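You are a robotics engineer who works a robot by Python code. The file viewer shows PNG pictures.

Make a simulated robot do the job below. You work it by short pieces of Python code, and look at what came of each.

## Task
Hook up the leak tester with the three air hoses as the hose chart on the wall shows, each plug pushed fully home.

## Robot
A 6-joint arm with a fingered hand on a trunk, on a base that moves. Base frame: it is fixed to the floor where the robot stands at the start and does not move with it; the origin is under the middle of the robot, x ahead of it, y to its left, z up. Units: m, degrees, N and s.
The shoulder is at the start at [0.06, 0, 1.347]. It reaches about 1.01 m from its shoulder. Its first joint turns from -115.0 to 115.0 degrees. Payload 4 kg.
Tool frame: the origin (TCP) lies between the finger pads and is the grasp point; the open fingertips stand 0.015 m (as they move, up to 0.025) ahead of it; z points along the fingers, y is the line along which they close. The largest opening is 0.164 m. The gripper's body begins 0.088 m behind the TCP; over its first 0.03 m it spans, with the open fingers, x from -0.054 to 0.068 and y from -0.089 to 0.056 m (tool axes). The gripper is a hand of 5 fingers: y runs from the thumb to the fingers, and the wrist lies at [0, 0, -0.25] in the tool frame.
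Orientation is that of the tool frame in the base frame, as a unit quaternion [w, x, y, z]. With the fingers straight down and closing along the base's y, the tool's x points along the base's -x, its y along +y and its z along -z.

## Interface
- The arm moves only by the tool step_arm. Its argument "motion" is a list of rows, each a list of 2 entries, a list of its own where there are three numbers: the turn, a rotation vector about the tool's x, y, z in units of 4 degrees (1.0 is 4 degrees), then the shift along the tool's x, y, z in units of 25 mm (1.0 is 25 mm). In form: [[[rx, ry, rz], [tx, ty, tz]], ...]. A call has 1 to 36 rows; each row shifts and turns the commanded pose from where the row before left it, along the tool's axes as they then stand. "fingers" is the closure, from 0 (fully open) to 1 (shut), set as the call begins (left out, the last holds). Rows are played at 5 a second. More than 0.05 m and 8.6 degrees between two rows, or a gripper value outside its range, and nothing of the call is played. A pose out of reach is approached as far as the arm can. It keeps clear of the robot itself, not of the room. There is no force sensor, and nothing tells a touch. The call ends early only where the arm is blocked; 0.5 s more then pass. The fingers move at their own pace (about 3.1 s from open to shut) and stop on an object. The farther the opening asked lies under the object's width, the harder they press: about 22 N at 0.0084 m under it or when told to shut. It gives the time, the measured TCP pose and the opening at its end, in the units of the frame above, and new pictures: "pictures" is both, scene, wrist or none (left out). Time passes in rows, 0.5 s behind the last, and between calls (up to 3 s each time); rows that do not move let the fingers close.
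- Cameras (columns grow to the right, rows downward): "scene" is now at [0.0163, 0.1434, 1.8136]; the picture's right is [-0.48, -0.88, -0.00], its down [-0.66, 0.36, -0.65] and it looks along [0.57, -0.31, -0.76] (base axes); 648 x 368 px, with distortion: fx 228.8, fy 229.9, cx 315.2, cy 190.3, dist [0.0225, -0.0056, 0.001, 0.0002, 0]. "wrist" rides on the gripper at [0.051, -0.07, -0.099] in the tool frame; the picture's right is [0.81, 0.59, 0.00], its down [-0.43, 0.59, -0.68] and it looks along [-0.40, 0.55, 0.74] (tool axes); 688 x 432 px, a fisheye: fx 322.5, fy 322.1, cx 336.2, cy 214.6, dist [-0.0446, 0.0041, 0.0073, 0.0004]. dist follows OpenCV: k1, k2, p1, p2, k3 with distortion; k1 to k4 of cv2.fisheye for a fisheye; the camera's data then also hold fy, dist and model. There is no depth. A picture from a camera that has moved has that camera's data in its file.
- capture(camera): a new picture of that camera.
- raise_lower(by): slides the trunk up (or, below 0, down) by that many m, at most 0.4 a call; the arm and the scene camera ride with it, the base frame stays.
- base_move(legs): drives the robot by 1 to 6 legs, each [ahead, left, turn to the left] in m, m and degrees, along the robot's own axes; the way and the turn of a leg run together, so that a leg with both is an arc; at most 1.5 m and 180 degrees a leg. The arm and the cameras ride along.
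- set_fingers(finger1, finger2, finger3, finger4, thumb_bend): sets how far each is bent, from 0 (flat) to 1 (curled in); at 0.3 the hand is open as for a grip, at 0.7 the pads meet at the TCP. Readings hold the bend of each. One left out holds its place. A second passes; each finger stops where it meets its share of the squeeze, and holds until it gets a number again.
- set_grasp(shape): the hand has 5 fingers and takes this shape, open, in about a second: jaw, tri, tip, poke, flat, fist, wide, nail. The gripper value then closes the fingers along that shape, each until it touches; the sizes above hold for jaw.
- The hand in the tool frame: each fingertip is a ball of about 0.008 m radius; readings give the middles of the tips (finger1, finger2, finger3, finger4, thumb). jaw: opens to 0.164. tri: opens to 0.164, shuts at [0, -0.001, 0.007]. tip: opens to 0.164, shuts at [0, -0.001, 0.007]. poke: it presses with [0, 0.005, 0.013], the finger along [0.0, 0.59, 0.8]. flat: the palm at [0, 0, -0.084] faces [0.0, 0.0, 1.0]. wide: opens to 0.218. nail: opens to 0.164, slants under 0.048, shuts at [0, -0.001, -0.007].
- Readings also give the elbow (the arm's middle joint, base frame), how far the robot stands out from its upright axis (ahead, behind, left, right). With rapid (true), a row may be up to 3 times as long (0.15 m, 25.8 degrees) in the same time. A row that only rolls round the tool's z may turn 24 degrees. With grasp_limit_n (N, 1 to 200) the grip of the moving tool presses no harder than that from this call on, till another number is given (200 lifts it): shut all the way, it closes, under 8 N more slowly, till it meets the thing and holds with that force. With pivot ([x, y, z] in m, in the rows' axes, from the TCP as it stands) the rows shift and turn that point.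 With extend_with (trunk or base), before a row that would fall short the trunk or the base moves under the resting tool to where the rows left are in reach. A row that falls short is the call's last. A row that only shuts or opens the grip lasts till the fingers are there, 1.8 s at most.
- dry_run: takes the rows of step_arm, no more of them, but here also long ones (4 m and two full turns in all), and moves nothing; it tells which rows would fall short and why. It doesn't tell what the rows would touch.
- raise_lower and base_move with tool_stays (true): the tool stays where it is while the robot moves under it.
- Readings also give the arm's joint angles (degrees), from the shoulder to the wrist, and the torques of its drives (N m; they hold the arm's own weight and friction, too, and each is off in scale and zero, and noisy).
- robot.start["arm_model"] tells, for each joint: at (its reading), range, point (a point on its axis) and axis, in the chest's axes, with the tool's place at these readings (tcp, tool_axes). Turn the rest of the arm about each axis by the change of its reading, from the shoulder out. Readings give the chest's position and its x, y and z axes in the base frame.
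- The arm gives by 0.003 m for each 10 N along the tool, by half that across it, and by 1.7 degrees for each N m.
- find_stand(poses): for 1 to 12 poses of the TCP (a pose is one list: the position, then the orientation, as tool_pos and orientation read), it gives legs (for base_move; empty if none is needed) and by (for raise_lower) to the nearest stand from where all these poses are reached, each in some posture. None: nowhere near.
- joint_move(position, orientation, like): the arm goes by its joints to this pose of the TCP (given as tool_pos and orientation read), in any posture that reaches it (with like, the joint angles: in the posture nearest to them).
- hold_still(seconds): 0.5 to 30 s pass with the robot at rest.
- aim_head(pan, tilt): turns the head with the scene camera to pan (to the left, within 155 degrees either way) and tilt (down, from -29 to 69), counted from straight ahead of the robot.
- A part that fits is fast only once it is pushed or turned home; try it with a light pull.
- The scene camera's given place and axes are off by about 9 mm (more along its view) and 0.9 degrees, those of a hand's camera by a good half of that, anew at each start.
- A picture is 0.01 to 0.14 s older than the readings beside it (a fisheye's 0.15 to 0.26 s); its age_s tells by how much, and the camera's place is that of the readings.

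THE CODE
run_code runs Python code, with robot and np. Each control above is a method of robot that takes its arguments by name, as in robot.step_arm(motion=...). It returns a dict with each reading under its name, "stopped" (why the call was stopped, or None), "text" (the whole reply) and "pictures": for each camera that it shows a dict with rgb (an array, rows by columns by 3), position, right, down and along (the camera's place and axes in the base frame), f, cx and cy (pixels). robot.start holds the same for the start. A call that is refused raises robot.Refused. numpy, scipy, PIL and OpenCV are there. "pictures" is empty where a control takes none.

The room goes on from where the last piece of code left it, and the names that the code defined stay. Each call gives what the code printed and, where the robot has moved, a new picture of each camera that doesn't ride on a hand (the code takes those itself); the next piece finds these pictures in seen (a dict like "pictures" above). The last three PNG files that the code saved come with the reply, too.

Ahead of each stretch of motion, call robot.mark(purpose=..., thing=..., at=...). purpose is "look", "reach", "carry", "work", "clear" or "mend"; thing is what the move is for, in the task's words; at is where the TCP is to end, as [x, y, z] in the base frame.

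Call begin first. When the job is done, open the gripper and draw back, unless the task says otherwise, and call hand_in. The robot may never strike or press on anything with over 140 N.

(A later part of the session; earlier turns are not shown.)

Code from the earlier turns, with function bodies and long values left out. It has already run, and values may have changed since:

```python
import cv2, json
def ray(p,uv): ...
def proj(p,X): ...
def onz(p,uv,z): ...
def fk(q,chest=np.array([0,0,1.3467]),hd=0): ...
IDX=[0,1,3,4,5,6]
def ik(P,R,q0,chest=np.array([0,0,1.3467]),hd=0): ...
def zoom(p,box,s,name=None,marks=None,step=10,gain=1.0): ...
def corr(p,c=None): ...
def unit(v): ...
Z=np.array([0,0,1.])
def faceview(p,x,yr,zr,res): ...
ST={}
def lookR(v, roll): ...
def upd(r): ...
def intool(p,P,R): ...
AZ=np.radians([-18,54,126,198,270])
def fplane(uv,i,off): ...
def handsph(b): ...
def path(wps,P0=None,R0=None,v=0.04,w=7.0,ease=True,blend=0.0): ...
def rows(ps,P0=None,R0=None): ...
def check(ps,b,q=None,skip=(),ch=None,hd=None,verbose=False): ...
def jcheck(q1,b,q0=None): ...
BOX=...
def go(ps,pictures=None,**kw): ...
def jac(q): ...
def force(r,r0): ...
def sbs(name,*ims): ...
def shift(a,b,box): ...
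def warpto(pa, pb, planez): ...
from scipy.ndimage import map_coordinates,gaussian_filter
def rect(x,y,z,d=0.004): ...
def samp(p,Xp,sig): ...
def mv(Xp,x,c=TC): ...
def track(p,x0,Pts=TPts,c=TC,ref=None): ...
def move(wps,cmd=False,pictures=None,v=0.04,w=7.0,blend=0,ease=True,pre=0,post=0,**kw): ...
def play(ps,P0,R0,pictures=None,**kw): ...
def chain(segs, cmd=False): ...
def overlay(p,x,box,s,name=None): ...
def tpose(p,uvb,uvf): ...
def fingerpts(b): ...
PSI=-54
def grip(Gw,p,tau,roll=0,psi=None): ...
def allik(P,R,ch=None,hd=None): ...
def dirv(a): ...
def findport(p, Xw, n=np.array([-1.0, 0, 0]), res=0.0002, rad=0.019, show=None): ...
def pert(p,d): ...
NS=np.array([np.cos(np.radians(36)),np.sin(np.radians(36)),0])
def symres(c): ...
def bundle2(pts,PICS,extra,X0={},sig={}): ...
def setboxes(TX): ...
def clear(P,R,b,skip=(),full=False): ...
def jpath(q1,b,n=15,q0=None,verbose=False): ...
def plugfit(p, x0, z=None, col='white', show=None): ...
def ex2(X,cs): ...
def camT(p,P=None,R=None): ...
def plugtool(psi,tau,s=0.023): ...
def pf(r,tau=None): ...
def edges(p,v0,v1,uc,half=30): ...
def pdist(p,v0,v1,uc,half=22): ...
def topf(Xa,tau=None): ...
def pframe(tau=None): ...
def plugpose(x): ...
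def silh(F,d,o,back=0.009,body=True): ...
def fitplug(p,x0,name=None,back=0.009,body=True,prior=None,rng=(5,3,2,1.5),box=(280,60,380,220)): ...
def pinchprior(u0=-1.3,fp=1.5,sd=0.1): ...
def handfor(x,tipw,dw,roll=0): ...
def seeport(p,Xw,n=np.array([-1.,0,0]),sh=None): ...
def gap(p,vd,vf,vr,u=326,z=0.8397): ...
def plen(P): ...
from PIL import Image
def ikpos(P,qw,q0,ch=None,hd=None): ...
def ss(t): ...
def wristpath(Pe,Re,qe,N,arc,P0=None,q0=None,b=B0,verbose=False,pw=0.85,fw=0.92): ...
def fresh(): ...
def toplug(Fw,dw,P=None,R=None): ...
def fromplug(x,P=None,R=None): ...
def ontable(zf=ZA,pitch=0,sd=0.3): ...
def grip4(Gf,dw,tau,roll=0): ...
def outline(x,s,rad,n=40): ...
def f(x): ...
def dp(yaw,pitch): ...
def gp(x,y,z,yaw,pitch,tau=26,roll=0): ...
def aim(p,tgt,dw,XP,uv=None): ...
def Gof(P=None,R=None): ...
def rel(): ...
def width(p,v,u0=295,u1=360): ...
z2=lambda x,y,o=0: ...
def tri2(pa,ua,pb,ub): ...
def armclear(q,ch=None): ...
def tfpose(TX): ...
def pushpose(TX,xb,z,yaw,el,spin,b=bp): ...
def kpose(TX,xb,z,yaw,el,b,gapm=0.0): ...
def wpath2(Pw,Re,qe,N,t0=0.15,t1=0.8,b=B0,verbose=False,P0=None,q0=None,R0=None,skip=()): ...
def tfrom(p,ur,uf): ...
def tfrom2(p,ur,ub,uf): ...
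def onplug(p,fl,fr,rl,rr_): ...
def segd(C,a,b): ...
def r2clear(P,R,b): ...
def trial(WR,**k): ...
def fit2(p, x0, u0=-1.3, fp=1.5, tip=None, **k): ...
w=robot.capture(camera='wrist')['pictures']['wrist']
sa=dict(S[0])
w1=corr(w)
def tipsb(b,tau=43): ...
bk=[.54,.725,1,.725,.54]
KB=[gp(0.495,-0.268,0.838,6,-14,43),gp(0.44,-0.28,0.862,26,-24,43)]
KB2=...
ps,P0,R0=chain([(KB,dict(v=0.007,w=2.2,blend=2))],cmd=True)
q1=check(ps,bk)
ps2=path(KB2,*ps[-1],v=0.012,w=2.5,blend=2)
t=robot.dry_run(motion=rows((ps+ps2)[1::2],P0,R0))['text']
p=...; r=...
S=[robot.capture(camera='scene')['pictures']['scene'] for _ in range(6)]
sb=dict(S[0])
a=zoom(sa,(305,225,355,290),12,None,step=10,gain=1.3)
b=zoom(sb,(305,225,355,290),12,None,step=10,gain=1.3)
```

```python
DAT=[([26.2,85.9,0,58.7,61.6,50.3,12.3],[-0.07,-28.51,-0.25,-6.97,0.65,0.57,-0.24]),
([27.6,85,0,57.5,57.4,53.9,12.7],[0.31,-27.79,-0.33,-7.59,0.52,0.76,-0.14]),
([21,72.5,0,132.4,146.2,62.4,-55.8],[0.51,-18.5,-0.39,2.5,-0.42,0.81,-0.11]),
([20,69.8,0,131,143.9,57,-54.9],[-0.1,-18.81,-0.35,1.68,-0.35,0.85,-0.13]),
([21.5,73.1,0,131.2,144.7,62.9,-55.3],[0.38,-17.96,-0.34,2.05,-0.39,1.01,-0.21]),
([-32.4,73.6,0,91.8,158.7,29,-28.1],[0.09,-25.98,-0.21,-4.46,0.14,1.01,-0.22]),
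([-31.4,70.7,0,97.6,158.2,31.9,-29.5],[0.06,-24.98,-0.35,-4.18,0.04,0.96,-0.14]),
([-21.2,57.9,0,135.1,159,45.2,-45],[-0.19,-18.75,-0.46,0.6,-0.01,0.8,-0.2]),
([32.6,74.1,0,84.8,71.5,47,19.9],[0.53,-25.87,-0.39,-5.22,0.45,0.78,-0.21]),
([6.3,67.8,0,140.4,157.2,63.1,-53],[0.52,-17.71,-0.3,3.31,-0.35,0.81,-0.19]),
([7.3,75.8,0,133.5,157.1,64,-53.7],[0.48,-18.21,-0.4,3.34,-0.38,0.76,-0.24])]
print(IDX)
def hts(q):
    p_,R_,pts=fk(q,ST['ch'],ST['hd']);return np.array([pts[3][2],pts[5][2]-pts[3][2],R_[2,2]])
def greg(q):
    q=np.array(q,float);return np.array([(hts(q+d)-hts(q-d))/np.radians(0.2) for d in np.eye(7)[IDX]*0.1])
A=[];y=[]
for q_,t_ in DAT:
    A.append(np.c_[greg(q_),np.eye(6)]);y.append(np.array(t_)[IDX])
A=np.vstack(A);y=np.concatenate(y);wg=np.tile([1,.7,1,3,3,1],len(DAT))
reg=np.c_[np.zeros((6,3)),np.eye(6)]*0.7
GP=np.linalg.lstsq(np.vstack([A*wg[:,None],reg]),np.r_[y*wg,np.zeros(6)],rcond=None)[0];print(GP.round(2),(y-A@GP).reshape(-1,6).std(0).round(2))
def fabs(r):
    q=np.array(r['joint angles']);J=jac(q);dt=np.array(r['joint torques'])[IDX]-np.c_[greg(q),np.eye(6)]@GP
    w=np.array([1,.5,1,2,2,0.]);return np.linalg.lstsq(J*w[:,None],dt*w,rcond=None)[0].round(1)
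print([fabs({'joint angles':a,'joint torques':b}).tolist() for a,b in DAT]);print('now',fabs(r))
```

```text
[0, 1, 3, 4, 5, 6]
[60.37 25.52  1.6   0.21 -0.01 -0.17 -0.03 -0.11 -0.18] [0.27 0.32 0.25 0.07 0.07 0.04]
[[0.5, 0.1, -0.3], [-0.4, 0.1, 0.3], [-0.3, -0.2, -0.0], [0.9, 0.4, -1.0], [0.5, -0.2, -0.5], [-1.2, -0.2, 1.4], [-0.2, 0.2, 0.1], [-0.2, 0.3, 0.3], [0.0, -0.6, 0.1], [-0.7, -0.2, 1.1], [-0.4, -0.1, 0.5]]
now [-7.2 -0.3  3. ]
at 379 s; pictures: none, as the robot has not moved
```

```python
def linkpts(i,b,tau=43):
    G,pp=plugtool(PSI,tau);t=np.radians(tau);e=np.array([np.cos(np.radians(PSI)),np.sin(np.radians(PSI)),0]);u=np.sin(t)*e-np.cos(t)*Z;ee=np.array([np.cos(AZ[i]),np.sin(AZ[i]),0])
    return np.array([((ee*c[0]+Z*c[1])-G)@np.array([pp,NS,u]).T*1000 for c in fingerpts(b)]).round(1)
for b in(0.6,0.64,0.7,0.75,0.8,0.85,0.9,0.95,1.0):print(b,'r,z',(fingerpts(b)*1000).round(0).tolist(),'| f,l,u',linkpts(1,b).round(0).tolist())
print('f3',linkpts(2,1.0).tolist())
```

```text
0.6 r,z [[44.0, -93.0], [58.0, -41.0], [40.0, -14.0], [29.0, 7.0]] | f,l,u [[-74.0, 42.0, 67.0], [-42.0, 55.0, 26.0], [-19.0, 38.0, 10.0], [-3.0, 28.0, -3.0]]
0.64 r,z [[44.0, -93.0], [52.0, -39.0], [33.0, -12.0], [21.0, 7.0]] | f,l,u [[-74.0, 42.0, 67.0], [-39.0, 49.0, 26.0], [-16.0, 31.0, 10.0], [-1.0, 20.0, -1.0]]
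0.7 r,z [[44.0, -93.0], [44.0, -38.0], [23.0, -12.0], [9.0, 4.0]] | f,l,u [[-74.0, 42.0, 67.0], [-36.0, 41.0, 27.0], [-14.0, 22.0, 12.0], [0.0, 8.0, 3.0]]
0.75 r,z [[44.0, -93.0], [40.0, -39.0], [17.0, -16.0], [0.0, -2.0]] | f,l,u [[-74.0, 42.0, 67.0], [-37.0, 38.0, 29.0], [-15.0, 16.0, 16.0], [-2.0, 0.0, 10.0]]
0.8 r,z [[44.0, -93.0], [36.0, -41.0], [10.0, -20.0], [-9.0, -9.0]] | f,l,u [[-74.0, 42.0, 67.0], [-37.0, 35.0, 31.0], [-17.0, 9.0, 21.0], [-5.0, -8.0, 17.0]]
0.85 r,z [[44.0, -93.0], [34.0, -42.0], [4.0, -24.0], [-16.0, -16.0]] | f,l,u [[-74.0, 42.0, 67.0], [-37.0, 32.0, 32.0], [-18.0, 4.0, 25.0], [-8.0, -16.0, 24.0]]
0.9 r,z [[44.0, -93.0], [34.0, -42.0], [2.0, -27.0], [-18.0, -26.0]] | f,l,u [[-74.0, 42.0, 67.0], [-37.0, 32.0, 32.0], [-20.0, 2.0, 28.0], [-15.0, -17.0, 31.0]]
0.95 r,z [[44.0, -93.0], [34.0, -42.0], [-1.0, -30.0], [-19.0, -36.0]] | f,l,u [[-74.0, 42.0, 67.0], [-37.0, 32.0, 32.0], [-21.0, -1.0, 31.0], [-21.0, -18.0, 39.0]]
1.0 r,z [[44.0, -93.0], [34.0, -42.0], [-3.0, -34.0], [-20.0, -47.0]] | f,l,u [[-74.0, 42.0, 67.0], [-37.0, 32.0, 32.0], [-23.0, -3.0, 34.0], [-28.0, -20.0, 47.0]]
f3 [[-96.5, 0.0, 46.5], [-54.1, 0.0, 16.3], [-21.6, -0.0, 35.1], [-17.7, -0.0, 56.5]]
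at 379 s; pictures: none, as the robot has not moved
```

```python
def topmap(pc,z,xr=(-0.6,1.0),yr=(-1.6,0.3),res=0.003):
    xs=np.arange(xr[1],xr[0],-res);ys=np.arange(yr[1],yr[0],-res);X,Y=np.meshgrid(xs,ys,indexing='ij');Pts=np.c_[X.ravel(),Y.ravel(),np.full(X.size,z)]
    uv=proj(pc,Pts);ok=((Pts-pc['position'])@pc['along'])>0.05;uv[~ok]=-10
    im=cv2.remap(np.asarray(pc['rgb']).astype(np.uint8),uv[:,0].reshape(X.shape).astype(np.float32),uv[:,1].reshape(X.shape).astype(np.float32),cv2.INTER_LINEAR);im=(im.astype(float)*1.3).clip(0,255).astype(np.uint8).copy()
    f=lambda x,y:(int((yr[1]-y)/res),int((xr[1]-x)/res))
    for x in np.arange(-0.4,1,0.2):cv2.putText(im,'%.1f'%x,(0,f(x,0)[1]),0,0.35,(255,255,0),1)
    for y in np.arange(-1.4,0.3,0.2):cv2.putText(im,'%.1f'%y,(f(0,y)[0],10),0,0.35,(255,255,0),1)
    cv2.circle(im,f(0.153,-0.151),int(0.28/res),(255,0,255),1);cv2.rectangle(im,f(0.42,-0.3),f(0.05,-0.85),(0,255,0),1)
    return im
Image.fromarray(np.vstack([np.hstack([topmap(camT(p),0),topmap(w1,0)]),np.hstack([topmap(corr(sb),0),topmap(corr(robot.start['pictures']['scene']),0)])])).save('m.png')
bk=[.54,.72,1,.72,.54]
RR=[gp(0.42,-0.29,0.835,22,-18,43),gp(0.385,-0.32,0.80,25,-13,43),gp(0.355,-0.38,0.74,33,-10,43),gp(0.31,-0.48,0.65,42,-10,43),gp(0.28,-0.55,0.62,46,-12,43)]
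q=ST['q'];BOX['wloop']=([0.43,-0.348,0.79],[0.48,-0.31,0.812])
for a,b in RR:
    q,e=ik(a,b,q,ST['ch'],ST['hd']);print(Gof(a,b).round(3),q.round(0),round(e,1),clear(a,b,bk),fk(q,ST['ch'],ST['hd'])[2][[3,5]].round(2).tolist())
print(robot.dry_run(motion=rows(RR))['text'][:500])
```

```text
[ 0.42  -0.29   0.835] [ 28.  67.   0. 140. 141.  40. -78.] 0.0 (0.0174, 'w2h', 'f1') [[0.41, -0.44, 1.45], [0.32, -0.33, 1.07]]
[ 0.385 -0.32   0.8  ] [ 46.  74.   0. 132. 123.  36. -83.] 0.0 (-0.0003, 'wloop', 'f1') [[0.32, -0.51, 1.41], [0.27, -0.37, 1.02]]
[ 0.355 -0.38   0.74 ] [ 58.  82.   0. 114.  90.  29. -66.] 0.0 (0.0459, 'wloop', 'f1') [[0.25, -0.53, 1.36], [0.24, -0.45, 0.96]]
[ 0.31 -0.48  0.65] [ 64.  96.   0.  83.  47.  34. -34.] 0.0 (0.1195, 'table', 'f1') [[0.21, -0.52, 1.27], [0.21, -0.57, 0.87]]
[ 0.28 -0.55  0.62] [ 67. 103.   0.  63.  31.  42. -22.] 0.0 (0.1557, 'table', 'f1') [[0.2, -0.51, 1.23], [0.19, -0.64, 0.84]]
every row is in reach
fingertips at the last pose, as now bent (base frame): [[0.319, -0.543, 0.639], [0.29, -0.554, 0.624], [0.275, -0.554, 0.678], [0.278, -0.544, 0.625], [0.284, -0.511, 0.639]]
at 379 s; pictures: scene, m.png
```

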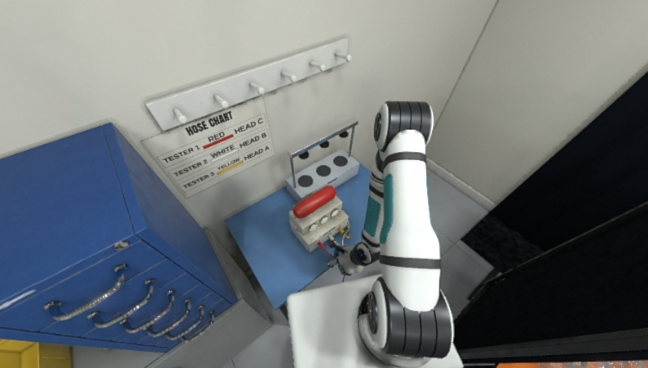

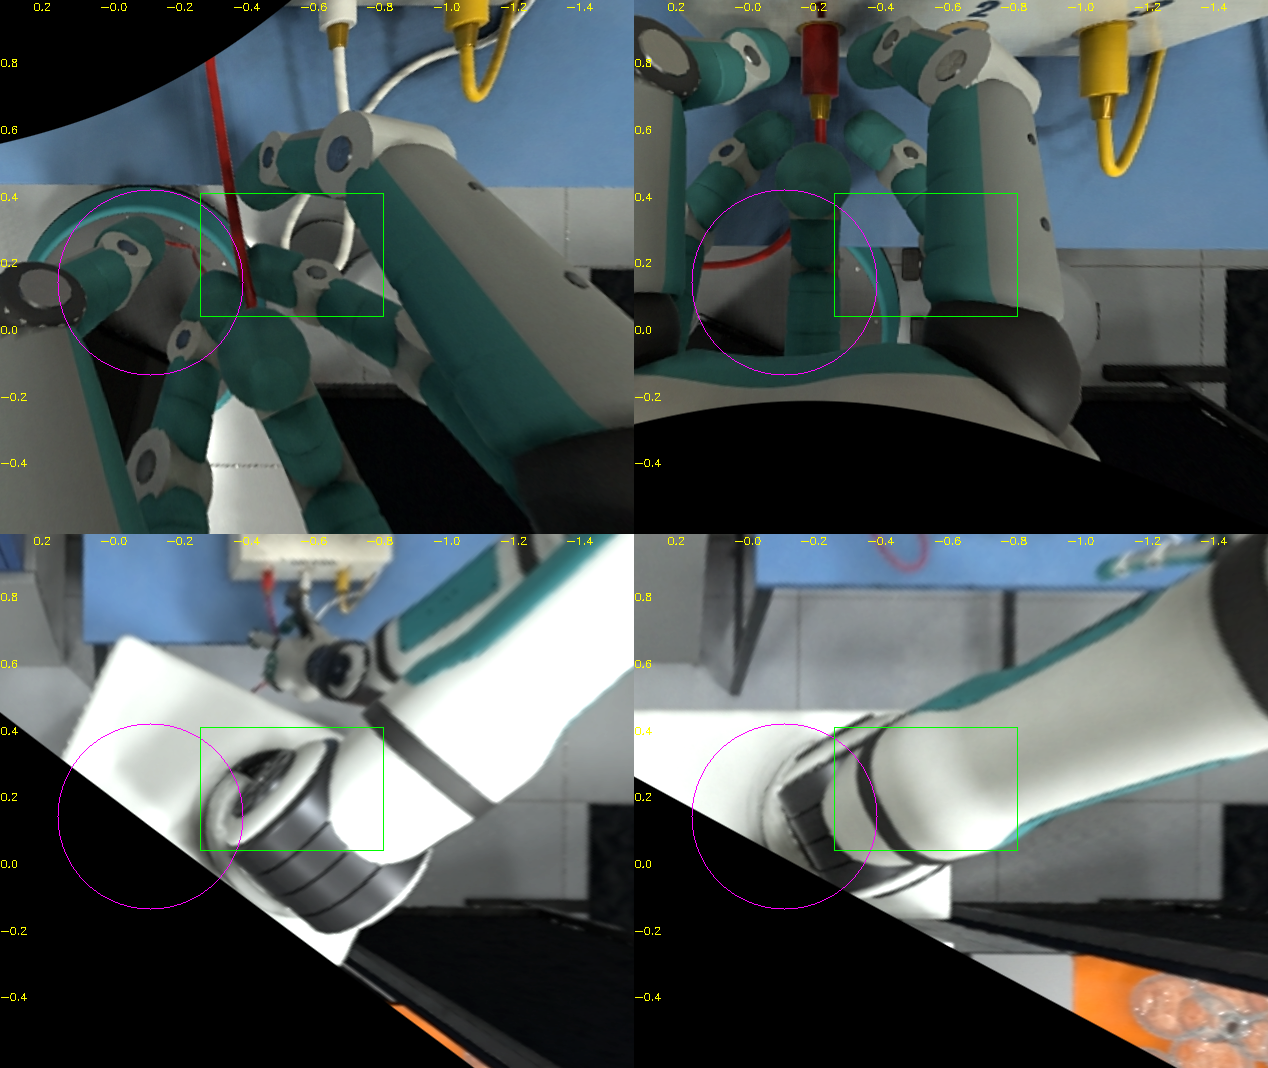

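```python
zoom(p,(330,110,640,400),3.4,'z.png',step=20,gain=1.5)
zoom(w,(340,260,688,432),3.2,'w.png',step=20,gain=1.7)
zoom(sb,(380,130,648,368),4,'s.png',step=20,gain=1.6)
```

```text
at 379 s; pictures: z.png, w.png, s.png
```

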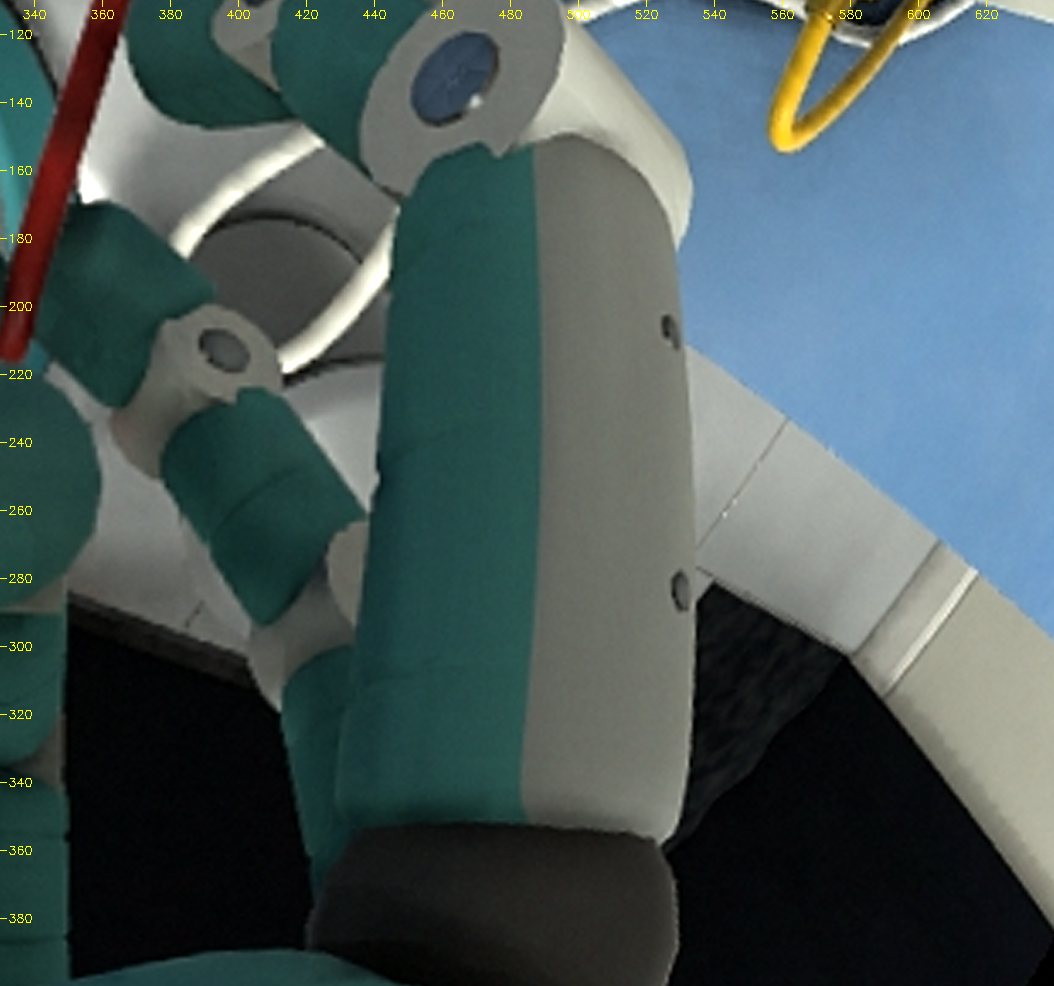

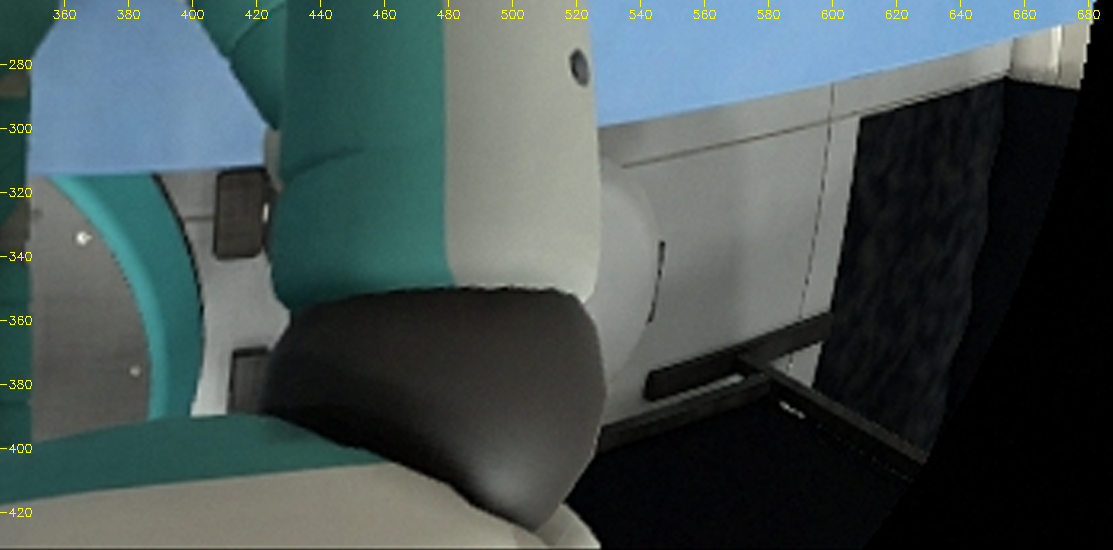

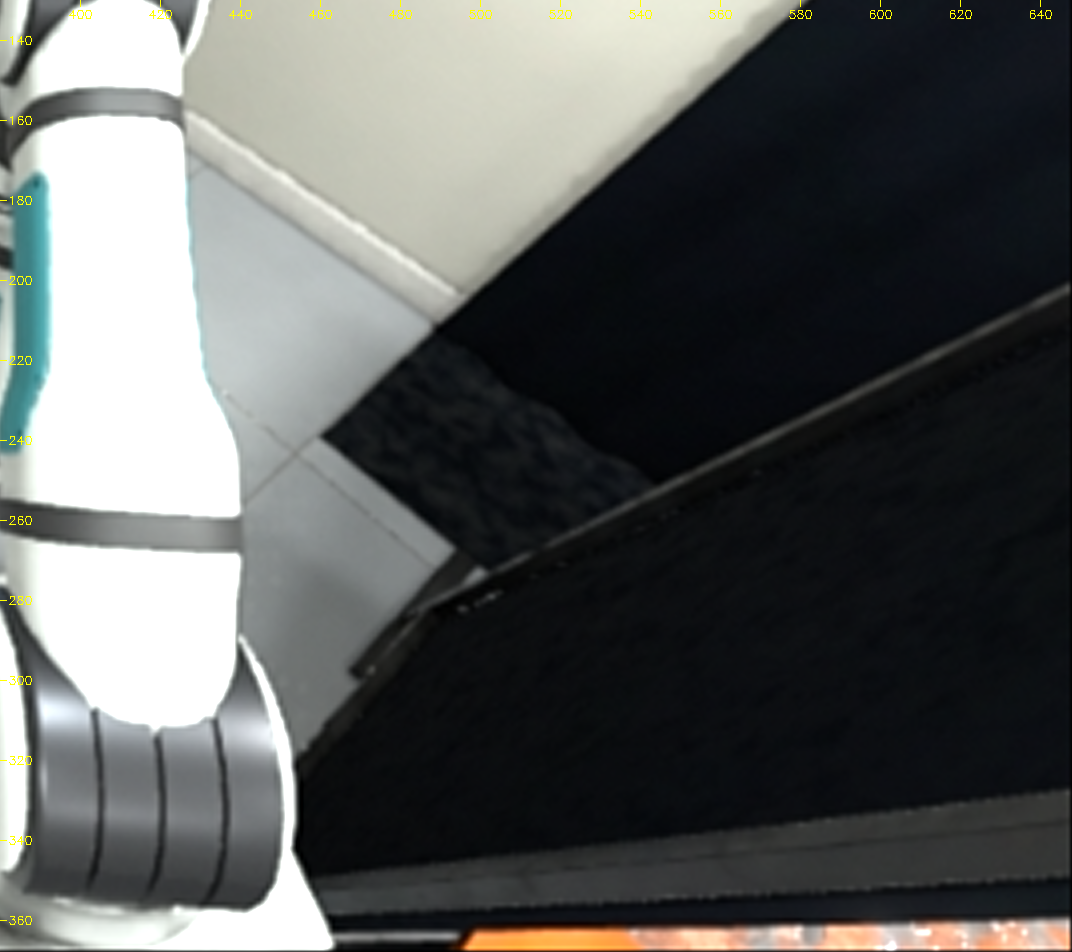

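```python
BOX['bin']=([0.07,-0.82,0],[0.33,-0.56,0.40])
R1=[gp(0.425,-0.285,0.825,20,-17,43),gp(0.385,-0.305,0.795,22,-12,43)]
R2=[gp(0.362,-0.345,0.755,27,-10,43),gp(0.358,-0.40,0.70,36,-10,43),gp(0.36,-0.46,0.64,45,-10,43)]
ps,P0,R0=chain([(R1,dict(v=0.006,w=2.2,blend=2))],cmd=True);q1=check(ps,bk)
ps2=path(R2,*ps[-1],v=0.01,w=2.5,blend=2);check(ps2,bk,q=q1)
t=robot.dry_run(motion=rows((ps+ps2)[1::2],P0,R0))['text'];print(t[:250])
print([round(float(np.linalg.norm(Gof(a,b)-[0.55,-0.271,0.839])),3) for a,b in ps])
```

```text
n 17 ikerr 0.0 dq 2 qend [ 46.  76.   0. 133. 127.  40. -85.] clear (-0.0034, 'wloop', 'f1', 15)
n 24 ikerr 0.0 dq 4 qend [ 56.  97.   0.  83.  53.  33. -36.] clear (-0.0009, 'wloop', 'f1', 0)
every row is in reach
fingertips at the last pose, as now bent (base frame): [[0.399, -0.451, 0.666], [0.369, -0.46, 0.65], [0.353, -0.461, 0.704], [0.358, -0.45, 0.652], [0.365, -0.418, 0.666]]
[0.114, 0.115, 0.116, 0.118, 0.121, 0.123, 0.126, 0.13, 0.135, 0.14, 0.145, 0.15, 0.156, 0.161, 0.166, 0.17, 0.174]
at 379 s; pictures: scene
```

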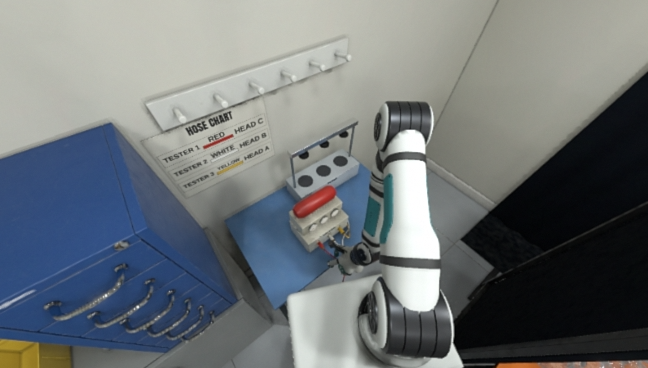

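```python
R1=[gp(0.437,-0.281,0.83,20,-17,43),gp(0.425,-0.287,0.81,18,-13,43),gp(0.40,-0.305,0.803,20,-12,43)]
ps,P0,R0=chain([(R1,dict(v=0.006,w=2.2,blend=2))],cmd=True);q1=check(ps,bk);print([round(float(np.linalg.norm(Gof(a,b)+[0,0,.01]-[0.55,-0.271,0.839])),3) for a,b in ps])
t=robot.dry_run(motion=rows(ps,P0,R0))['text'];print(t[:50])
if t.startswith('every'):
    robot.mark(purpose='mend',thing='run the finger ring down along the hanging red hose',at=[0.365,-0.55,0.48])
    r=play(ps,P0,R0,pictures='wrist');pf(r,43);print('pull',fabs(r))
    p,P,R=fresh();ST['P']=(P+ST['P'])/2;zoom(p,(0,0,688,432),1.5,'w.png',step=50)
```

```text
n 16 ikerr 0.0 dq 2 qend [ 42.  75.   0. 134. 130.  42. -82.] clear (0.0022, 'wloop', 'f1', 15)
[0.115, 0.114, 0.113, 0.113, 0.113, 0.114, 0.117, 0.12, 0.124, 0.128, 0.132, 0.137, 0.143, 0.148, 0.152, 0.156]
every row is in reach
fingertips at the last pose,
t 383.3 stop None P [ 0.4012 -0.305   0.8109] err mm [ 0.4 -0.3 -0.6] deg [ 0.3  0.  -0.5] q [ 41.6  74.8   0.  134.  130.4  42.6 -80.9] 
   tq [-0.19, -16.78, -0.3, 3.74, -0.3, 0.64, -0.22] bend [0.54, 0.71, 1.0, 0.72, 0.54] w 0.0325
bend [0.54, 0.71, 1.0, 0.72, 0.54] sep 12.6 | f,l,u mm: f2 [1.8 7.6 4.5] f4 [ 0.6 -5.   4.7] f1 [28.  24.  26.2] th [ 28.  -23.3  25.9]
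pull [ 1.3  0.4 -1.3]
at 384 s; pictures: scene, w.png
```

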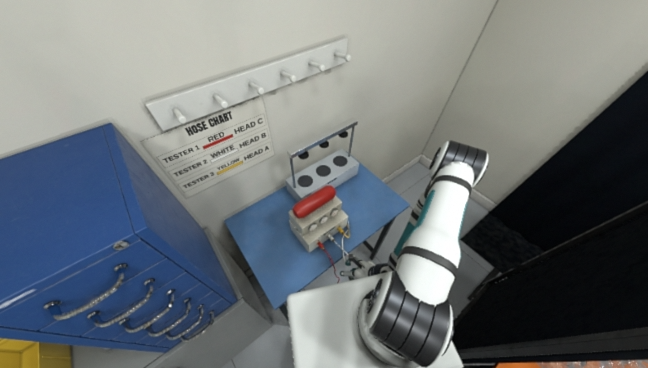

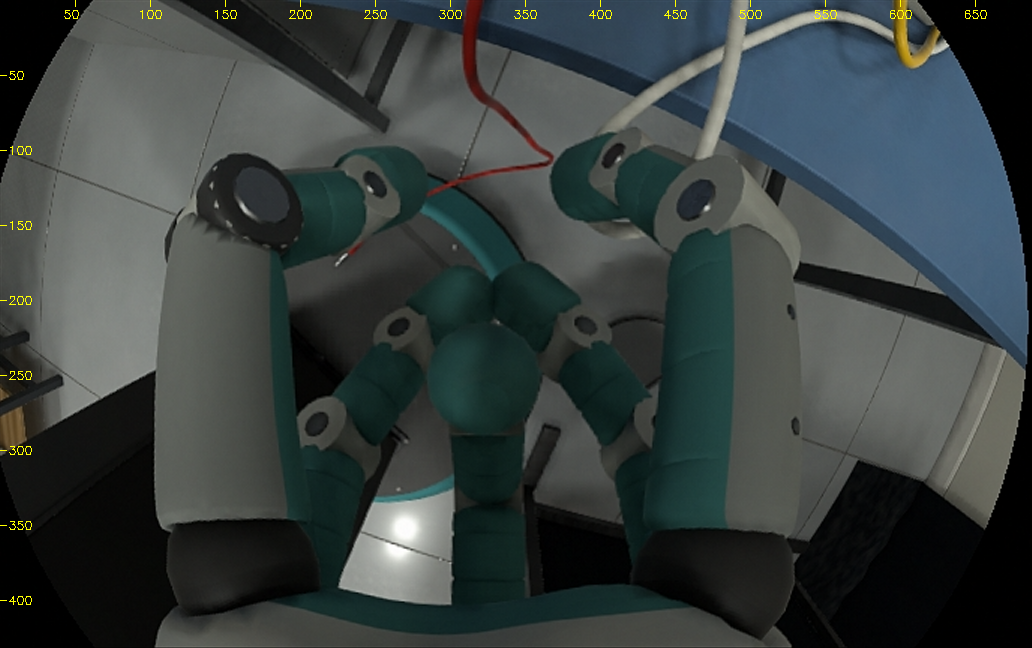

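```python
S=[robot.capture(camera='scene')['pictures']['scene'] for _ in range(6)]
sb=dict(S[0]);sb['rgb']=np.mean([np.asarray(x['rgb'],float) for x in S],0)
a=zoom(sa,(305,222,358,290),11,None,step=10,gain=1.3);b=zoom(sb,(305,222,358,290),11,None,step=10,gain=1.3);Image.fromarray(np.hstack([a,b])).save('s.png')
print(track(sa,[-8,27,0]),track(sb,[-8,27,0]))
pA,P,R=fresh();WA_=camT(pA);zoom(pA,(200,0,420,200),4.5,'z.png',step=20,gain=1.5)
for u in[(313,40),(322,64),(345,82),(367,105),(335,113),(305,121),(286,130),(238,165),(224,177)]:print(u,[onz(WA_,u,z).round(3).tolist() for z in(0.7,0.55,0.4,0.3,0.25)])
print(ST['r']['text'])
```

```text
[-9.2 25.8 -1.2] [-8.9 29.  -0.3]
(313, 40) [[0.5, -0.255, 0.7], [0.545, -0.228, 0.55], [0.591, -0.2, 0.4], [0.621, -0.181, 0.3], [0.637, -0.172, 0.25]]
(322, 64) [[0.483, -0.269, 0.7], [0.518, -0.25, 0.55], [0.553, -0.23, 0.4], [0.576, -0.218, 0.3], [0.588, -0.211, 0.25]]
(345, 82) [[0.475, -0.29, 0.7], [0.505, -0.284, 0.55], [0.535, -0.278, 0.4], [0.555, -0.274, 0.3], [0.565, -0.272, 0.25]]
(367, 105) [[0.463, -0.312, 0.7], [0.487, -0.319, 0.55], [0.51, -0.327, 0.4], [0.525, -0.331, 0.3], [0.533, -0.334, 0.25]]
(335, 113) [[0.449, -0.292, 0.7], [0.463, -0.286, 0.55], [0.478, -0.281, 0.4], [0.488, -0.277, 0.3], [0.492, -0.276, 0.25]]
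(305, 121) [[0.436, -0.272, 0.7], [0.442, -0.255, 0.55], [0.448, -0.238, 0.4], [0.453, -0.227, 0.3], [0.455, -0.221, 0.25]]
(286, 130) [[0.425, -0.261, 0.7], [0.424, -0.237, 0.55], [0.424, -0.213, 0.4], [0.423, -0.196, 0.3], [0.423, -0.188, 0.25]]
(238, 165) [[0.387, -0.233, 0.7], [0.364, -0.192, 0.55], [0.34, -0.151, 0.4], [0.324, -0.123, 0.3], [0.316, -0.11, 0.25]]
(224, 177) [[0.374, -0.225, 0.7], [0.343, -0.178, 0.55], [0.312, -0.132, 0.4], [0.291, -0.101, 0.3], [0.28, -0.086, 0.25]]
time: 383.3
tool_pos: [0.4012, -0.305, 0.8109]
orientation: [-0.162, 0.92, -0.286, 0.213]
gripper_width: 0.0325
shape: fingers
bend: [0.54, 0.71, 1.0, 0.72, 0.54]
fingertips: [[0.039, -0.0128, 0.0067], [0.0057, 0.005, 0.0047], [0.012, -0.017, -0.0464], [-0.0049, -0.0018, 0.0038], [0.0006, -0.0404, 0.0069]]
joint angles: [41.6, 74.8, 0.0, 134.0, 130.4, 42.6, -80.9]
joint torques: [-0.19, -16.78, -0.3, 3.74, -0.3, 0.64, -0.22]
elbow: [0.3403, -0.4985, 1.4003]
joints allow a turn about the tool's z of: [250.0, -90.0]
trunk travel left (down, up): [-0.875, 0.115]
robot x, y, heading: [0.1527, -0.151, -25.3]
stands out: [0.408, 0.327, 0.315, 0.316]
chest position: [0.1517, -0.1492, 1.3443]
chest axes: [[0.9049, -0.4256, -0.0009], [0.4256, 0.9049, 0.0002], [0.0008, -0.0005, 1.0]]
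head pan, tilt: [-12.1, 54.0]
at 387 s; pictures: s.png, z.png
```

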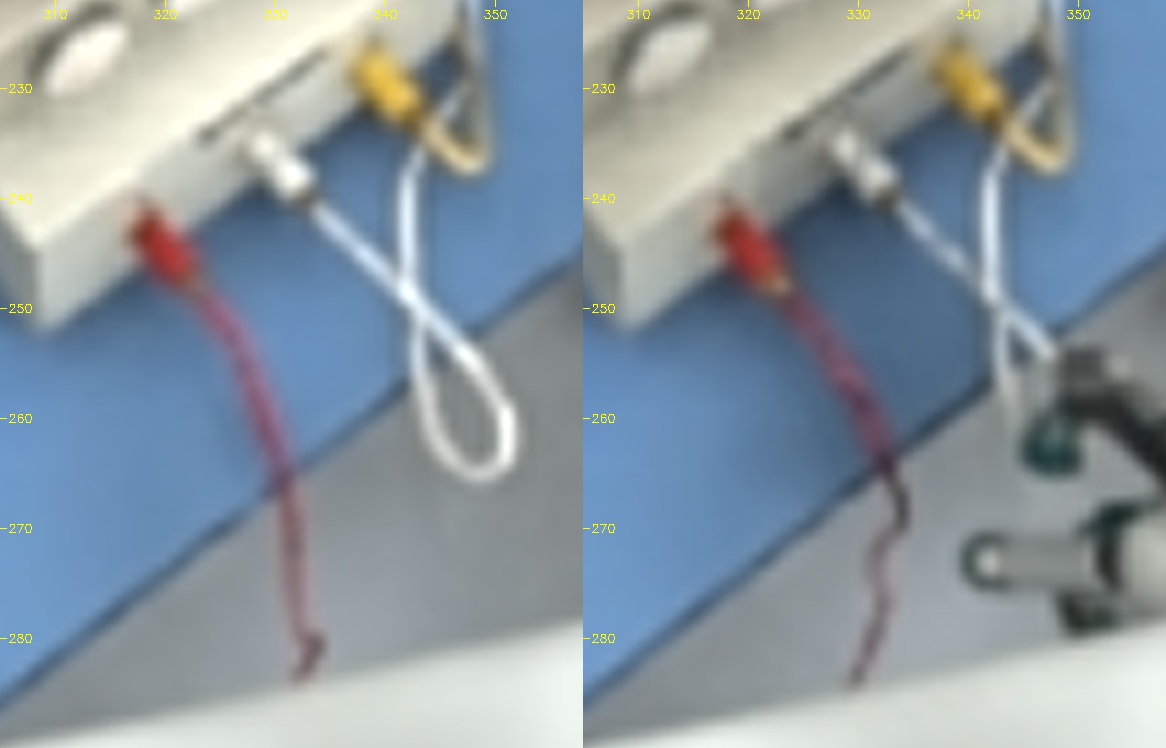

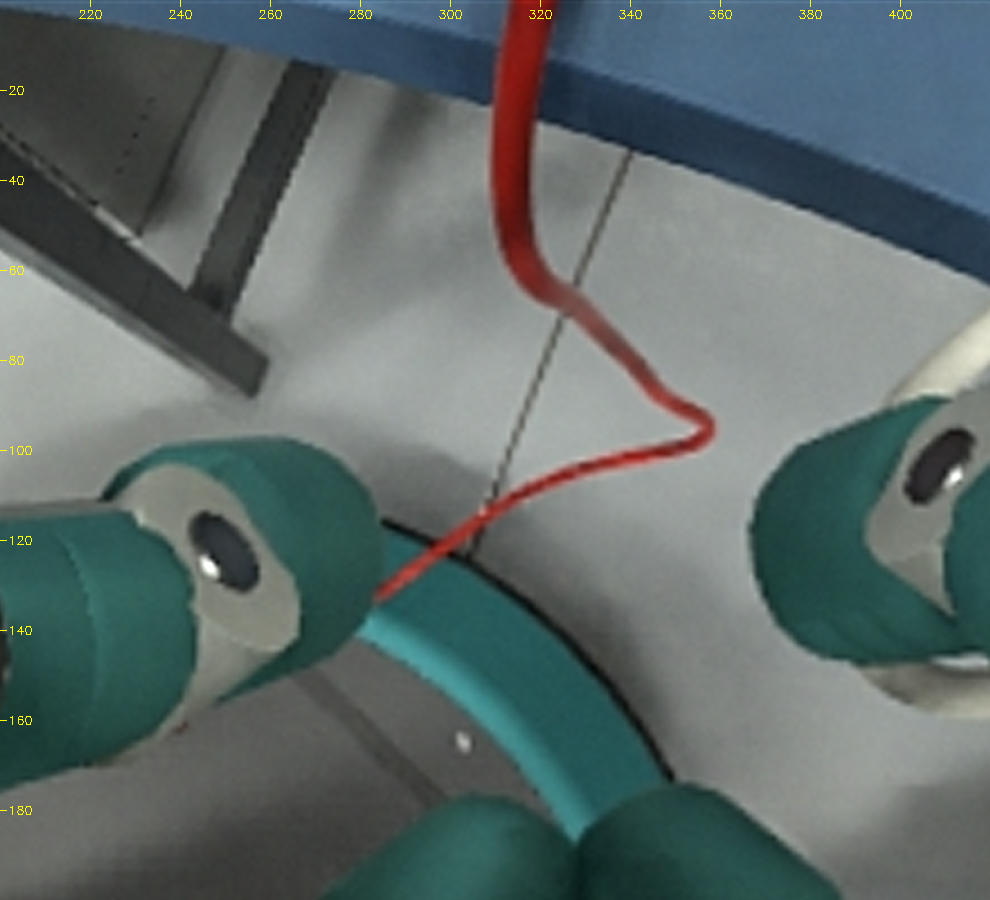

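```python
bo=[.54,.60,1,.60,.54]
D1=[gp(0.385,-0.315,0.775,28,0,43),gp(0.385,-0.335,0.745,40,18,43)]
ps,P0,R0=chain([(D1,dict(v=0.02,w=5,blend=2))]);q1=check(ps,bo);t=robot.dry_run(motion=rows(ps,P0,R0))['text'];print(t[:250])
print(fk(q1,ST['ch'],ST['hd'])[2].round(2))
print(min((clear(ps[-1][0]-[0,0,dz],ps[-1][1],bo) for dz in np.arange(0,0.4,0.01)),key=lambda c:c[0]))
if t.startswith('every'):
    robot.mark(purpose='mend',thing='reach the hanging red hose low down',at=[0.46,-0.27,0.36])
    r=upd(robot.set_fingers(finger2=0.60,finger4=0.60))
    r=play(ps,P0,R0,pictures='wrist')
    pB,P,R=fresh();ST['P']=(P+ST['P'])/2;WB_=camT(pB);zoom(pB,(0,0,688,432),1.5,'w.png',step=50)
```

```text
n 9 ikerr 0.0 dq 11 qend [ 63.  95.   0.  97.  58.  54. -47.] clear (-0.0081, 'wloop', 'f1', 1)
every row is in reach
fingertips at the last pose, as now bent (base frame): [[0.415, -0.342, 0.779], [0.39, -0.341, 0.75], [0.359, -0.357, 0.794], [0.381, -0.332, 0.75], [0.384, -0.306, 0.778]]
[[ 0.21 -0.17  1.24]
 [ 0.21 -0.17  1.34]
 [ 0.21 -0.28  1.34]
 [ 0.22 -0.52  1.28]
 [ 0.22 -0.53  1.14]
 [ 0.21 -0.48  0.87]
 [ 0.26 -0.44  0.84]]
(0.0099, 'wloop', 'f1')
t 390.2 stop None P [ 0.382  -0.3384  0.7527] err mm [-0.3 -1.2 -0.1] deg [-0.5  0.1  0.1] q [ 62.7  94.2   0.   97.7  58.3  53.9 -48. ] 
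   tq [-0.3, -18.75, -0.36, 1.93, -0.23, 1.15, -0.18] bend [0.54, 0.6, 1.0, 0.6, 0.54] w 0.0325
at 390 s; pictures: scene, w.png
```

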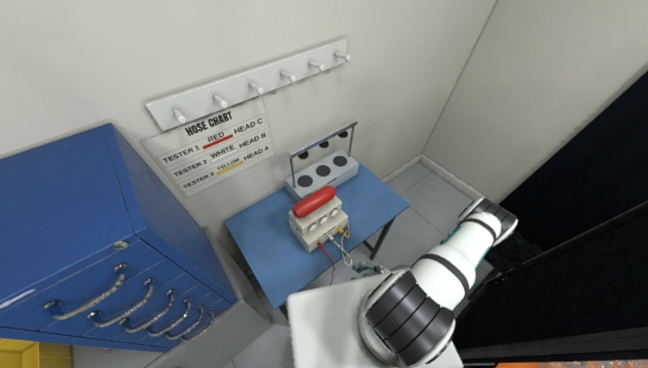

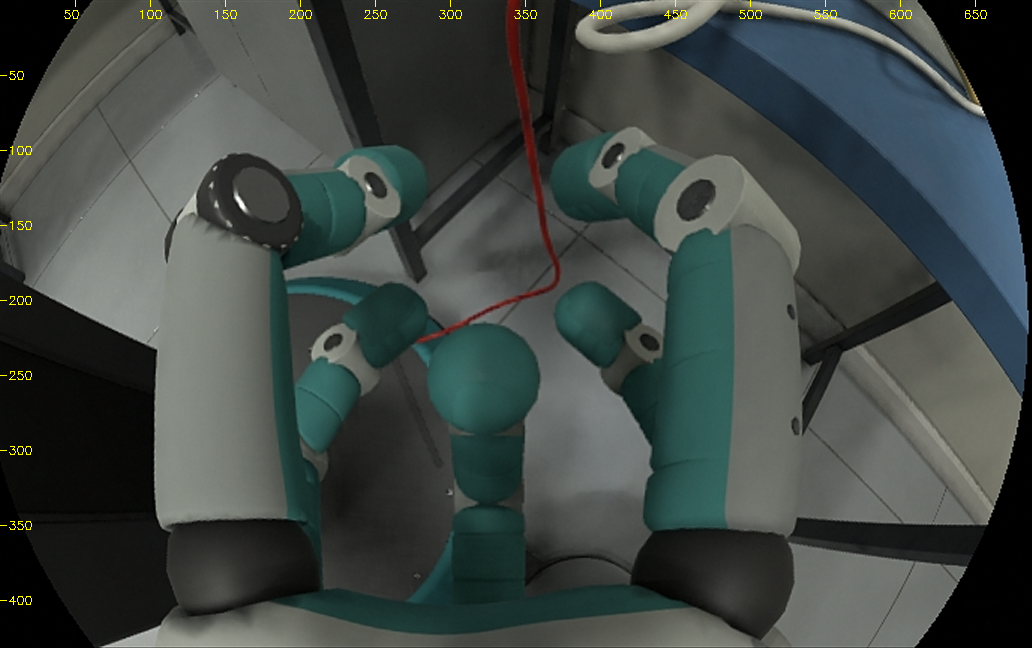

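```python
r=upd(robot.raise_lower(by=-0.34));print(r['text'][:400]);ST['Pc'],ST['Rc']=ST['P'].copy(),ST['R'].copy()
pC,P,R=fresh();print(P-ST['P']);ST['P']=(P+ST['P'])/2;WC_=camT(pC);zoom(pC,(0,0,688,432),1.5,'w.png',step=50,gain=1.3);print(Gof())
```

```text
time: 395.1
tool_pos: [0.3824, -0.3373, 0.4147]
orientation: [-0.367, 0.857, -0.103, 0.345]
gripper_width: 0.0325
shape: fingers
bend: [0.54, 0.6, 1.0, 0.6, 0.54]
fingertips: [[0.039, -0.0128, 0.0067], [0.0163, 0.0227, 0.0068], [0.012, -0.017, -0.0464], [-0.0276, -0.0076, 0.0059], [0.0001, -0.0411, 0.0066]]
joint angles: [62.7, 94.3, 0.0, 97.5, 58.4, 53.8, -48.0]
joint torques: [0.31, -18.46, -0.3
[-0.0005 -0.0006 -0.    ]
[ 0.3848 -0.3355  0.4069]
at 395 s; pictures: scene, w.png
```

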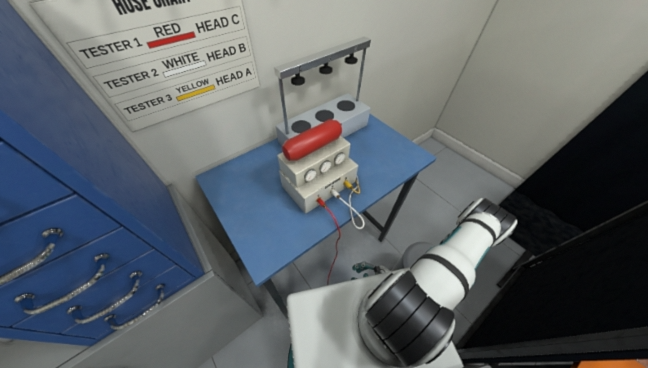

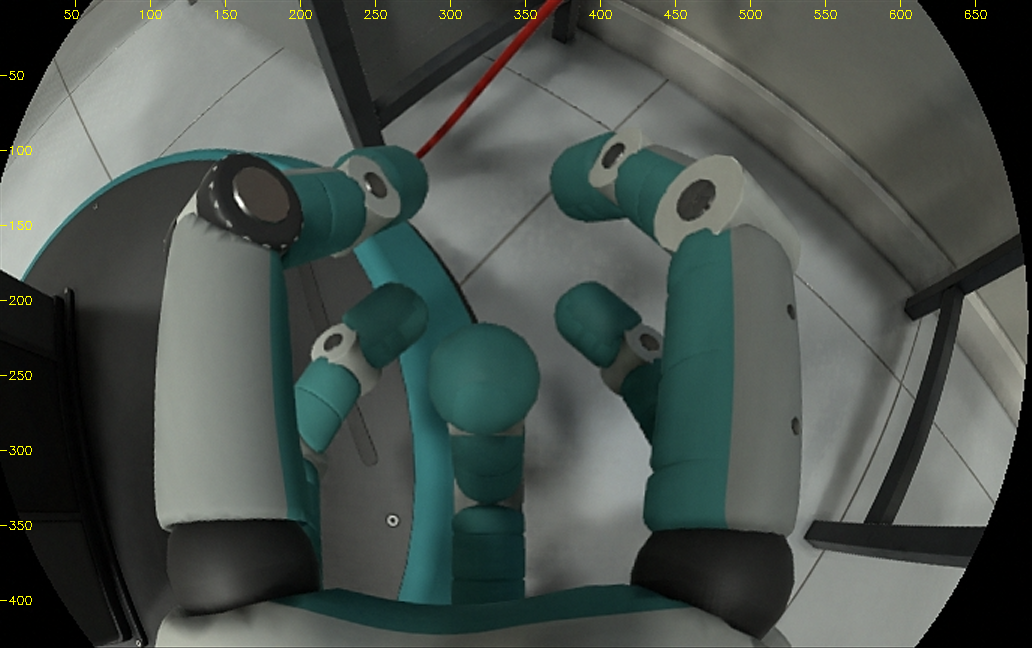

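```python
from scipy.spatial import cKDTree
def redmap(pc):
    a=np.asarray(pc['rgb']).astype(float);return gaussian_filter((a[...,0]-0.5*(a[...,1]+a[...,2]))/(a.sum(2)/3+25),0.7)
def ridge(pc,th=0.12,box=None):
    m=redmap(pc);g=gaussian_filter(m,1.2);gy,gx=np.gradient(g);hxy,hxx=np.gradient(gx);hyy,_=np.gradient(gy);out=[]
    for y,x in zip(*np.where(g>th)):
        if box and not(box[0]<=x<=box[2] and box[1]<=y<=box[3]):continue
        w_,v_=np.linalg.eigh([[hxx[y,x],hxy[y,x]],[hxy[y,x],hyy[y,x]]]);n=v_[:,0]
        if w_[0]<0:
            t=-(gx[y,x]*n[0]+gy[y,x]*n[1])/w_[0]
            if abs(t)<0.6:out.append([x+t*n[0],y+t*n[1]])
    return np.array(out)
sL=corr(robot.capture(camera='scene')['pictures']['scene'])
rB=ridge(pB);rC=ridge(pC);rS=ridge(sL,0.05,(315,205,350,290));rA=ridge(pA)
def tri(W1,r1,W2,r2,step=8):
    T=cKDTree(r2);out=[]
    for u in r1[np.argsort(r1[:,1])][::step]:
        o,d=ray(W1,u);ts=np.arange(0.05,0.6,0.0005);X=o+ts[:,None]*d;e=T.query(proj(W2,X))[0];k=e.argmin();out.append([*X[k],e[k],*u])
    return np.array(out)
np.set_printoptions(suppress=True,linewidth=150)
print(tri(WC_,rC,WB_,rB).round(3));print(tri(WC_,rC,sL,rS).round(3));print(tri(WB_,rB,sL,rS,14).round(3))
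zoom(pB,(250,100,400,260),5,'z.png',marks=rB,step=20);zoom(sL,(290,180,430,300),6,'s.png',marks=rS[::3],step=20)
```

```text
[[  0.736  -0.116   0.237   0.02  368.179   0.071]
 [  0.678  -0.165   0.286   0.077 375.259   1.543]
 [  0.487  -0.276   0.428   0.331 364.035   6.03 ]
 [  0.487  -0.274   0.424   0.048 360.669   9.669]
 [  0.486  -0.272   0.421   0.155 357.735  12.772]
 [  0.481  -0.269   0.42    0.217 348.219  15.713]
 [  0.485  -0.269   0.414   0.105 352.378  19.307]
 [  0.485  -0.267   0.41    0.303 348.618  23.652]
 [  0.483  -0.266   0.407   0.322 345.862  26.887]
 [  0.483  -0.264   0.403   0.301 342.633  30.662]
 [  0.487  -0.265   0.399   0.357 347.646  32.388]
 [  0.482  -0.261   0.397   0.491 337.91   35.923]
 [  0.477  -0.257   0.394   0.236 329.224  39.74 ]
 [  0.475  -0.261   0.393   0.245 331.144  44.118]
 [  0.479  -0.254   0.382   0.35  327.032  49.028]
 [  0.477  -0.252   0.378   0.303 323.79   52.814]
 [  0.472  -0.248   0.375   0.198 315.019  56.976]
 [  0.47   -0.247   0.373   0.064 312.154  59.783]
 [  0.473  -0.245   0.364   0.162 313.789  64.834]
 [  0.471  -0.243   0.358   0.07  309.746  69.775]
 [  0.466  -0.239   0.354   0.287 302.178  74.79 ]
 [  0.468  -0.238   0.348   0.107 302.921  77.931]
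 [  0.465  -0.235   0.342   0.146 298.776  82.809]
 [  0.461  -0.231   0.333   0.595 292.142  90.126]
 [  0.459  -0.228   0.328   0.5   288.677  93.681]
 [  0.457  -0.227   0.326   0.283 286.667  95.667]
 [  0.455  -0.225   0.323   0.34  284.23   98.229]
 [  0.453  -0.224   0.321   0.044 281.687 100.693]
 [  0.451  -0.221   0.317   0.179 279.007 103.011]
 [  0.455  -0.221   0.31    0.169 282.258 104.838]]
[[  0.49   -0.276   0.431   0.261 368.179   0.071]
 [  0.492  -0.28    0.431   0.254 375.259   1.543]
 [  0.49   -0.274   0.425   0.306 364.035   6.03 ]
 [  0.488  -0.273   0.423   0.33  360.669   9.669]
 [  0.488  -0.271   0.419   0.389 357.735  12.772]
 [  0.485  -0.266   0.416   0.176 348.219  15.713]
 [  0.487  -0.268   0.413   0.191 352.378  19.307]
 [  0.486  -0.266   0.408   0.316 348.618  23.652]
 [  0.485  -0.265   0.406   0.261 345.862  26.887]
 [  0.483  -0.264   0.403   0.937 342.633  30.662]
 [  0.486  -0.266   0.401   0.334 347.646  32.388]
 [  0.48   -0.262   0.398   1.927 337.91   35.923]
 [  0.481  -0.254   0.39    0.414 329.224  39.74 ]
 [  0.481  -0.255   0.386   0.392 331.144  44.118]
 [  0.479  -0.254   0.382   0.241 327.032  49.028]
 [  0.478  -0.252   0.377   0.104 323.79   52.814]
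 [  0.475  -0.246   0.371   0.024 315.019  56.976]
 [  0.474  -0.243   0.368   0.516 312.154  59.783]
 [  0.474  -0.244   0.362   0.349 313.789  64.834]
 [  0.473  -0.241   0.356   0.134 309.746  69.775]
 [  0.469  -0.236   0.349   0.288 302.178  74.79 ]
 [  0.469  -0.236   0.345   0.117 302.921  77.931]
 [  0.465  -0.235   0.342   1.008 298.776  82.809]
 [  0.459  -0.233   0.337   2.779 292.142  90.126]
 [  0.455  -0.233   0.335   3.688 288.677  93.681]
 [  0.453  -0.232   0.334   4.209 286.667  95.667]
 [  0.45   -0.232   0.333   4.859 284.23   98.229]
 [  0.448  -0.231   0.332   5.518 281.687 100.693]
 [  0.445  -0.231   0.331   6.184 279.007 103.011]
 [  0.447  -0.232   0.327   5.878 282.258 104.838]]
[[  0.474  -0.272   0.775   0.157 347.006  -0.359]
 [  0.471  -0.271   0.77    0.321 341.784   6.973]
 [  0.47   -0.272   0.762   0.445 341.213  17.995]
 [  0.471  -0.272   0.755   0.256 341.527  26.932]
 [  0.472  -0.272   0.747   0.094 342.557  36.076]
 [  0.472  -0.269   0.738   0.542 339.037  43.15 ]
 [  0.473  -0.273   0.735   0.248 345.029  48.994]
 [  0.568  -0.433   0.812  38.495 645.194  54.89 ]
 [  0.476  -0.274   0.723   0.075 347.383  59.911]
 [  0.559  -0.438   0.811  39.821 650.405  65.813]
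 [  0.558  -0.44    0.812  40.404 652.895  69.096]
 [  0.48   -0.275   0.701   0.285 350.257  77.975]
 [  0.481  -0.275   0.688   0.052 351.672  88.066]
 [  0.483  -0.277   0.674   0.199 353.544  98.901]
 [  0.485  -0.278   0.659   0.066 355.085 108.98 ]
 [  0.488  -0.282   0.647   0.211 360.032 117.362]
 [  0.488  -0.283   0.628   0.257 358.983 129.004]
 [  0.49   -0.285   0.607   0.318 360.511 140.094]
 [  0.491  -0.289   0.587   1.139 362.419 152.114]
 [  0.492  -0.295   0.566   2.268 365.479 163.199]
 [  0.501  -0.305   0.533   2.452 373.903 175.636]
 [  0.5    -0.308   0.519   3.676 373.923 182.575]
 [  0.495  -0.299   0.477   0.281 362.964 192.902]
 [  0.488  -0.289   0.463   1.313 353.018 196.064]
 [  0.487  -0.268   0.41    0.047 340.145 200.369]
 [  0.477  -0.25    0.371   0.026 327.257 205.501]
 [  0.465  -0.236   0.345   0.88  316.826 210.677]
 [  0.437  -0.233   0.368   6.02  304.05  217.099]
 [  0.425  -0.234   0.374   8.675 299.145 221.938]
 [  0.396  -0.23    0.421  14.069 281.044 226.148]]
at 395 s; pictures: z.png, s.png
```

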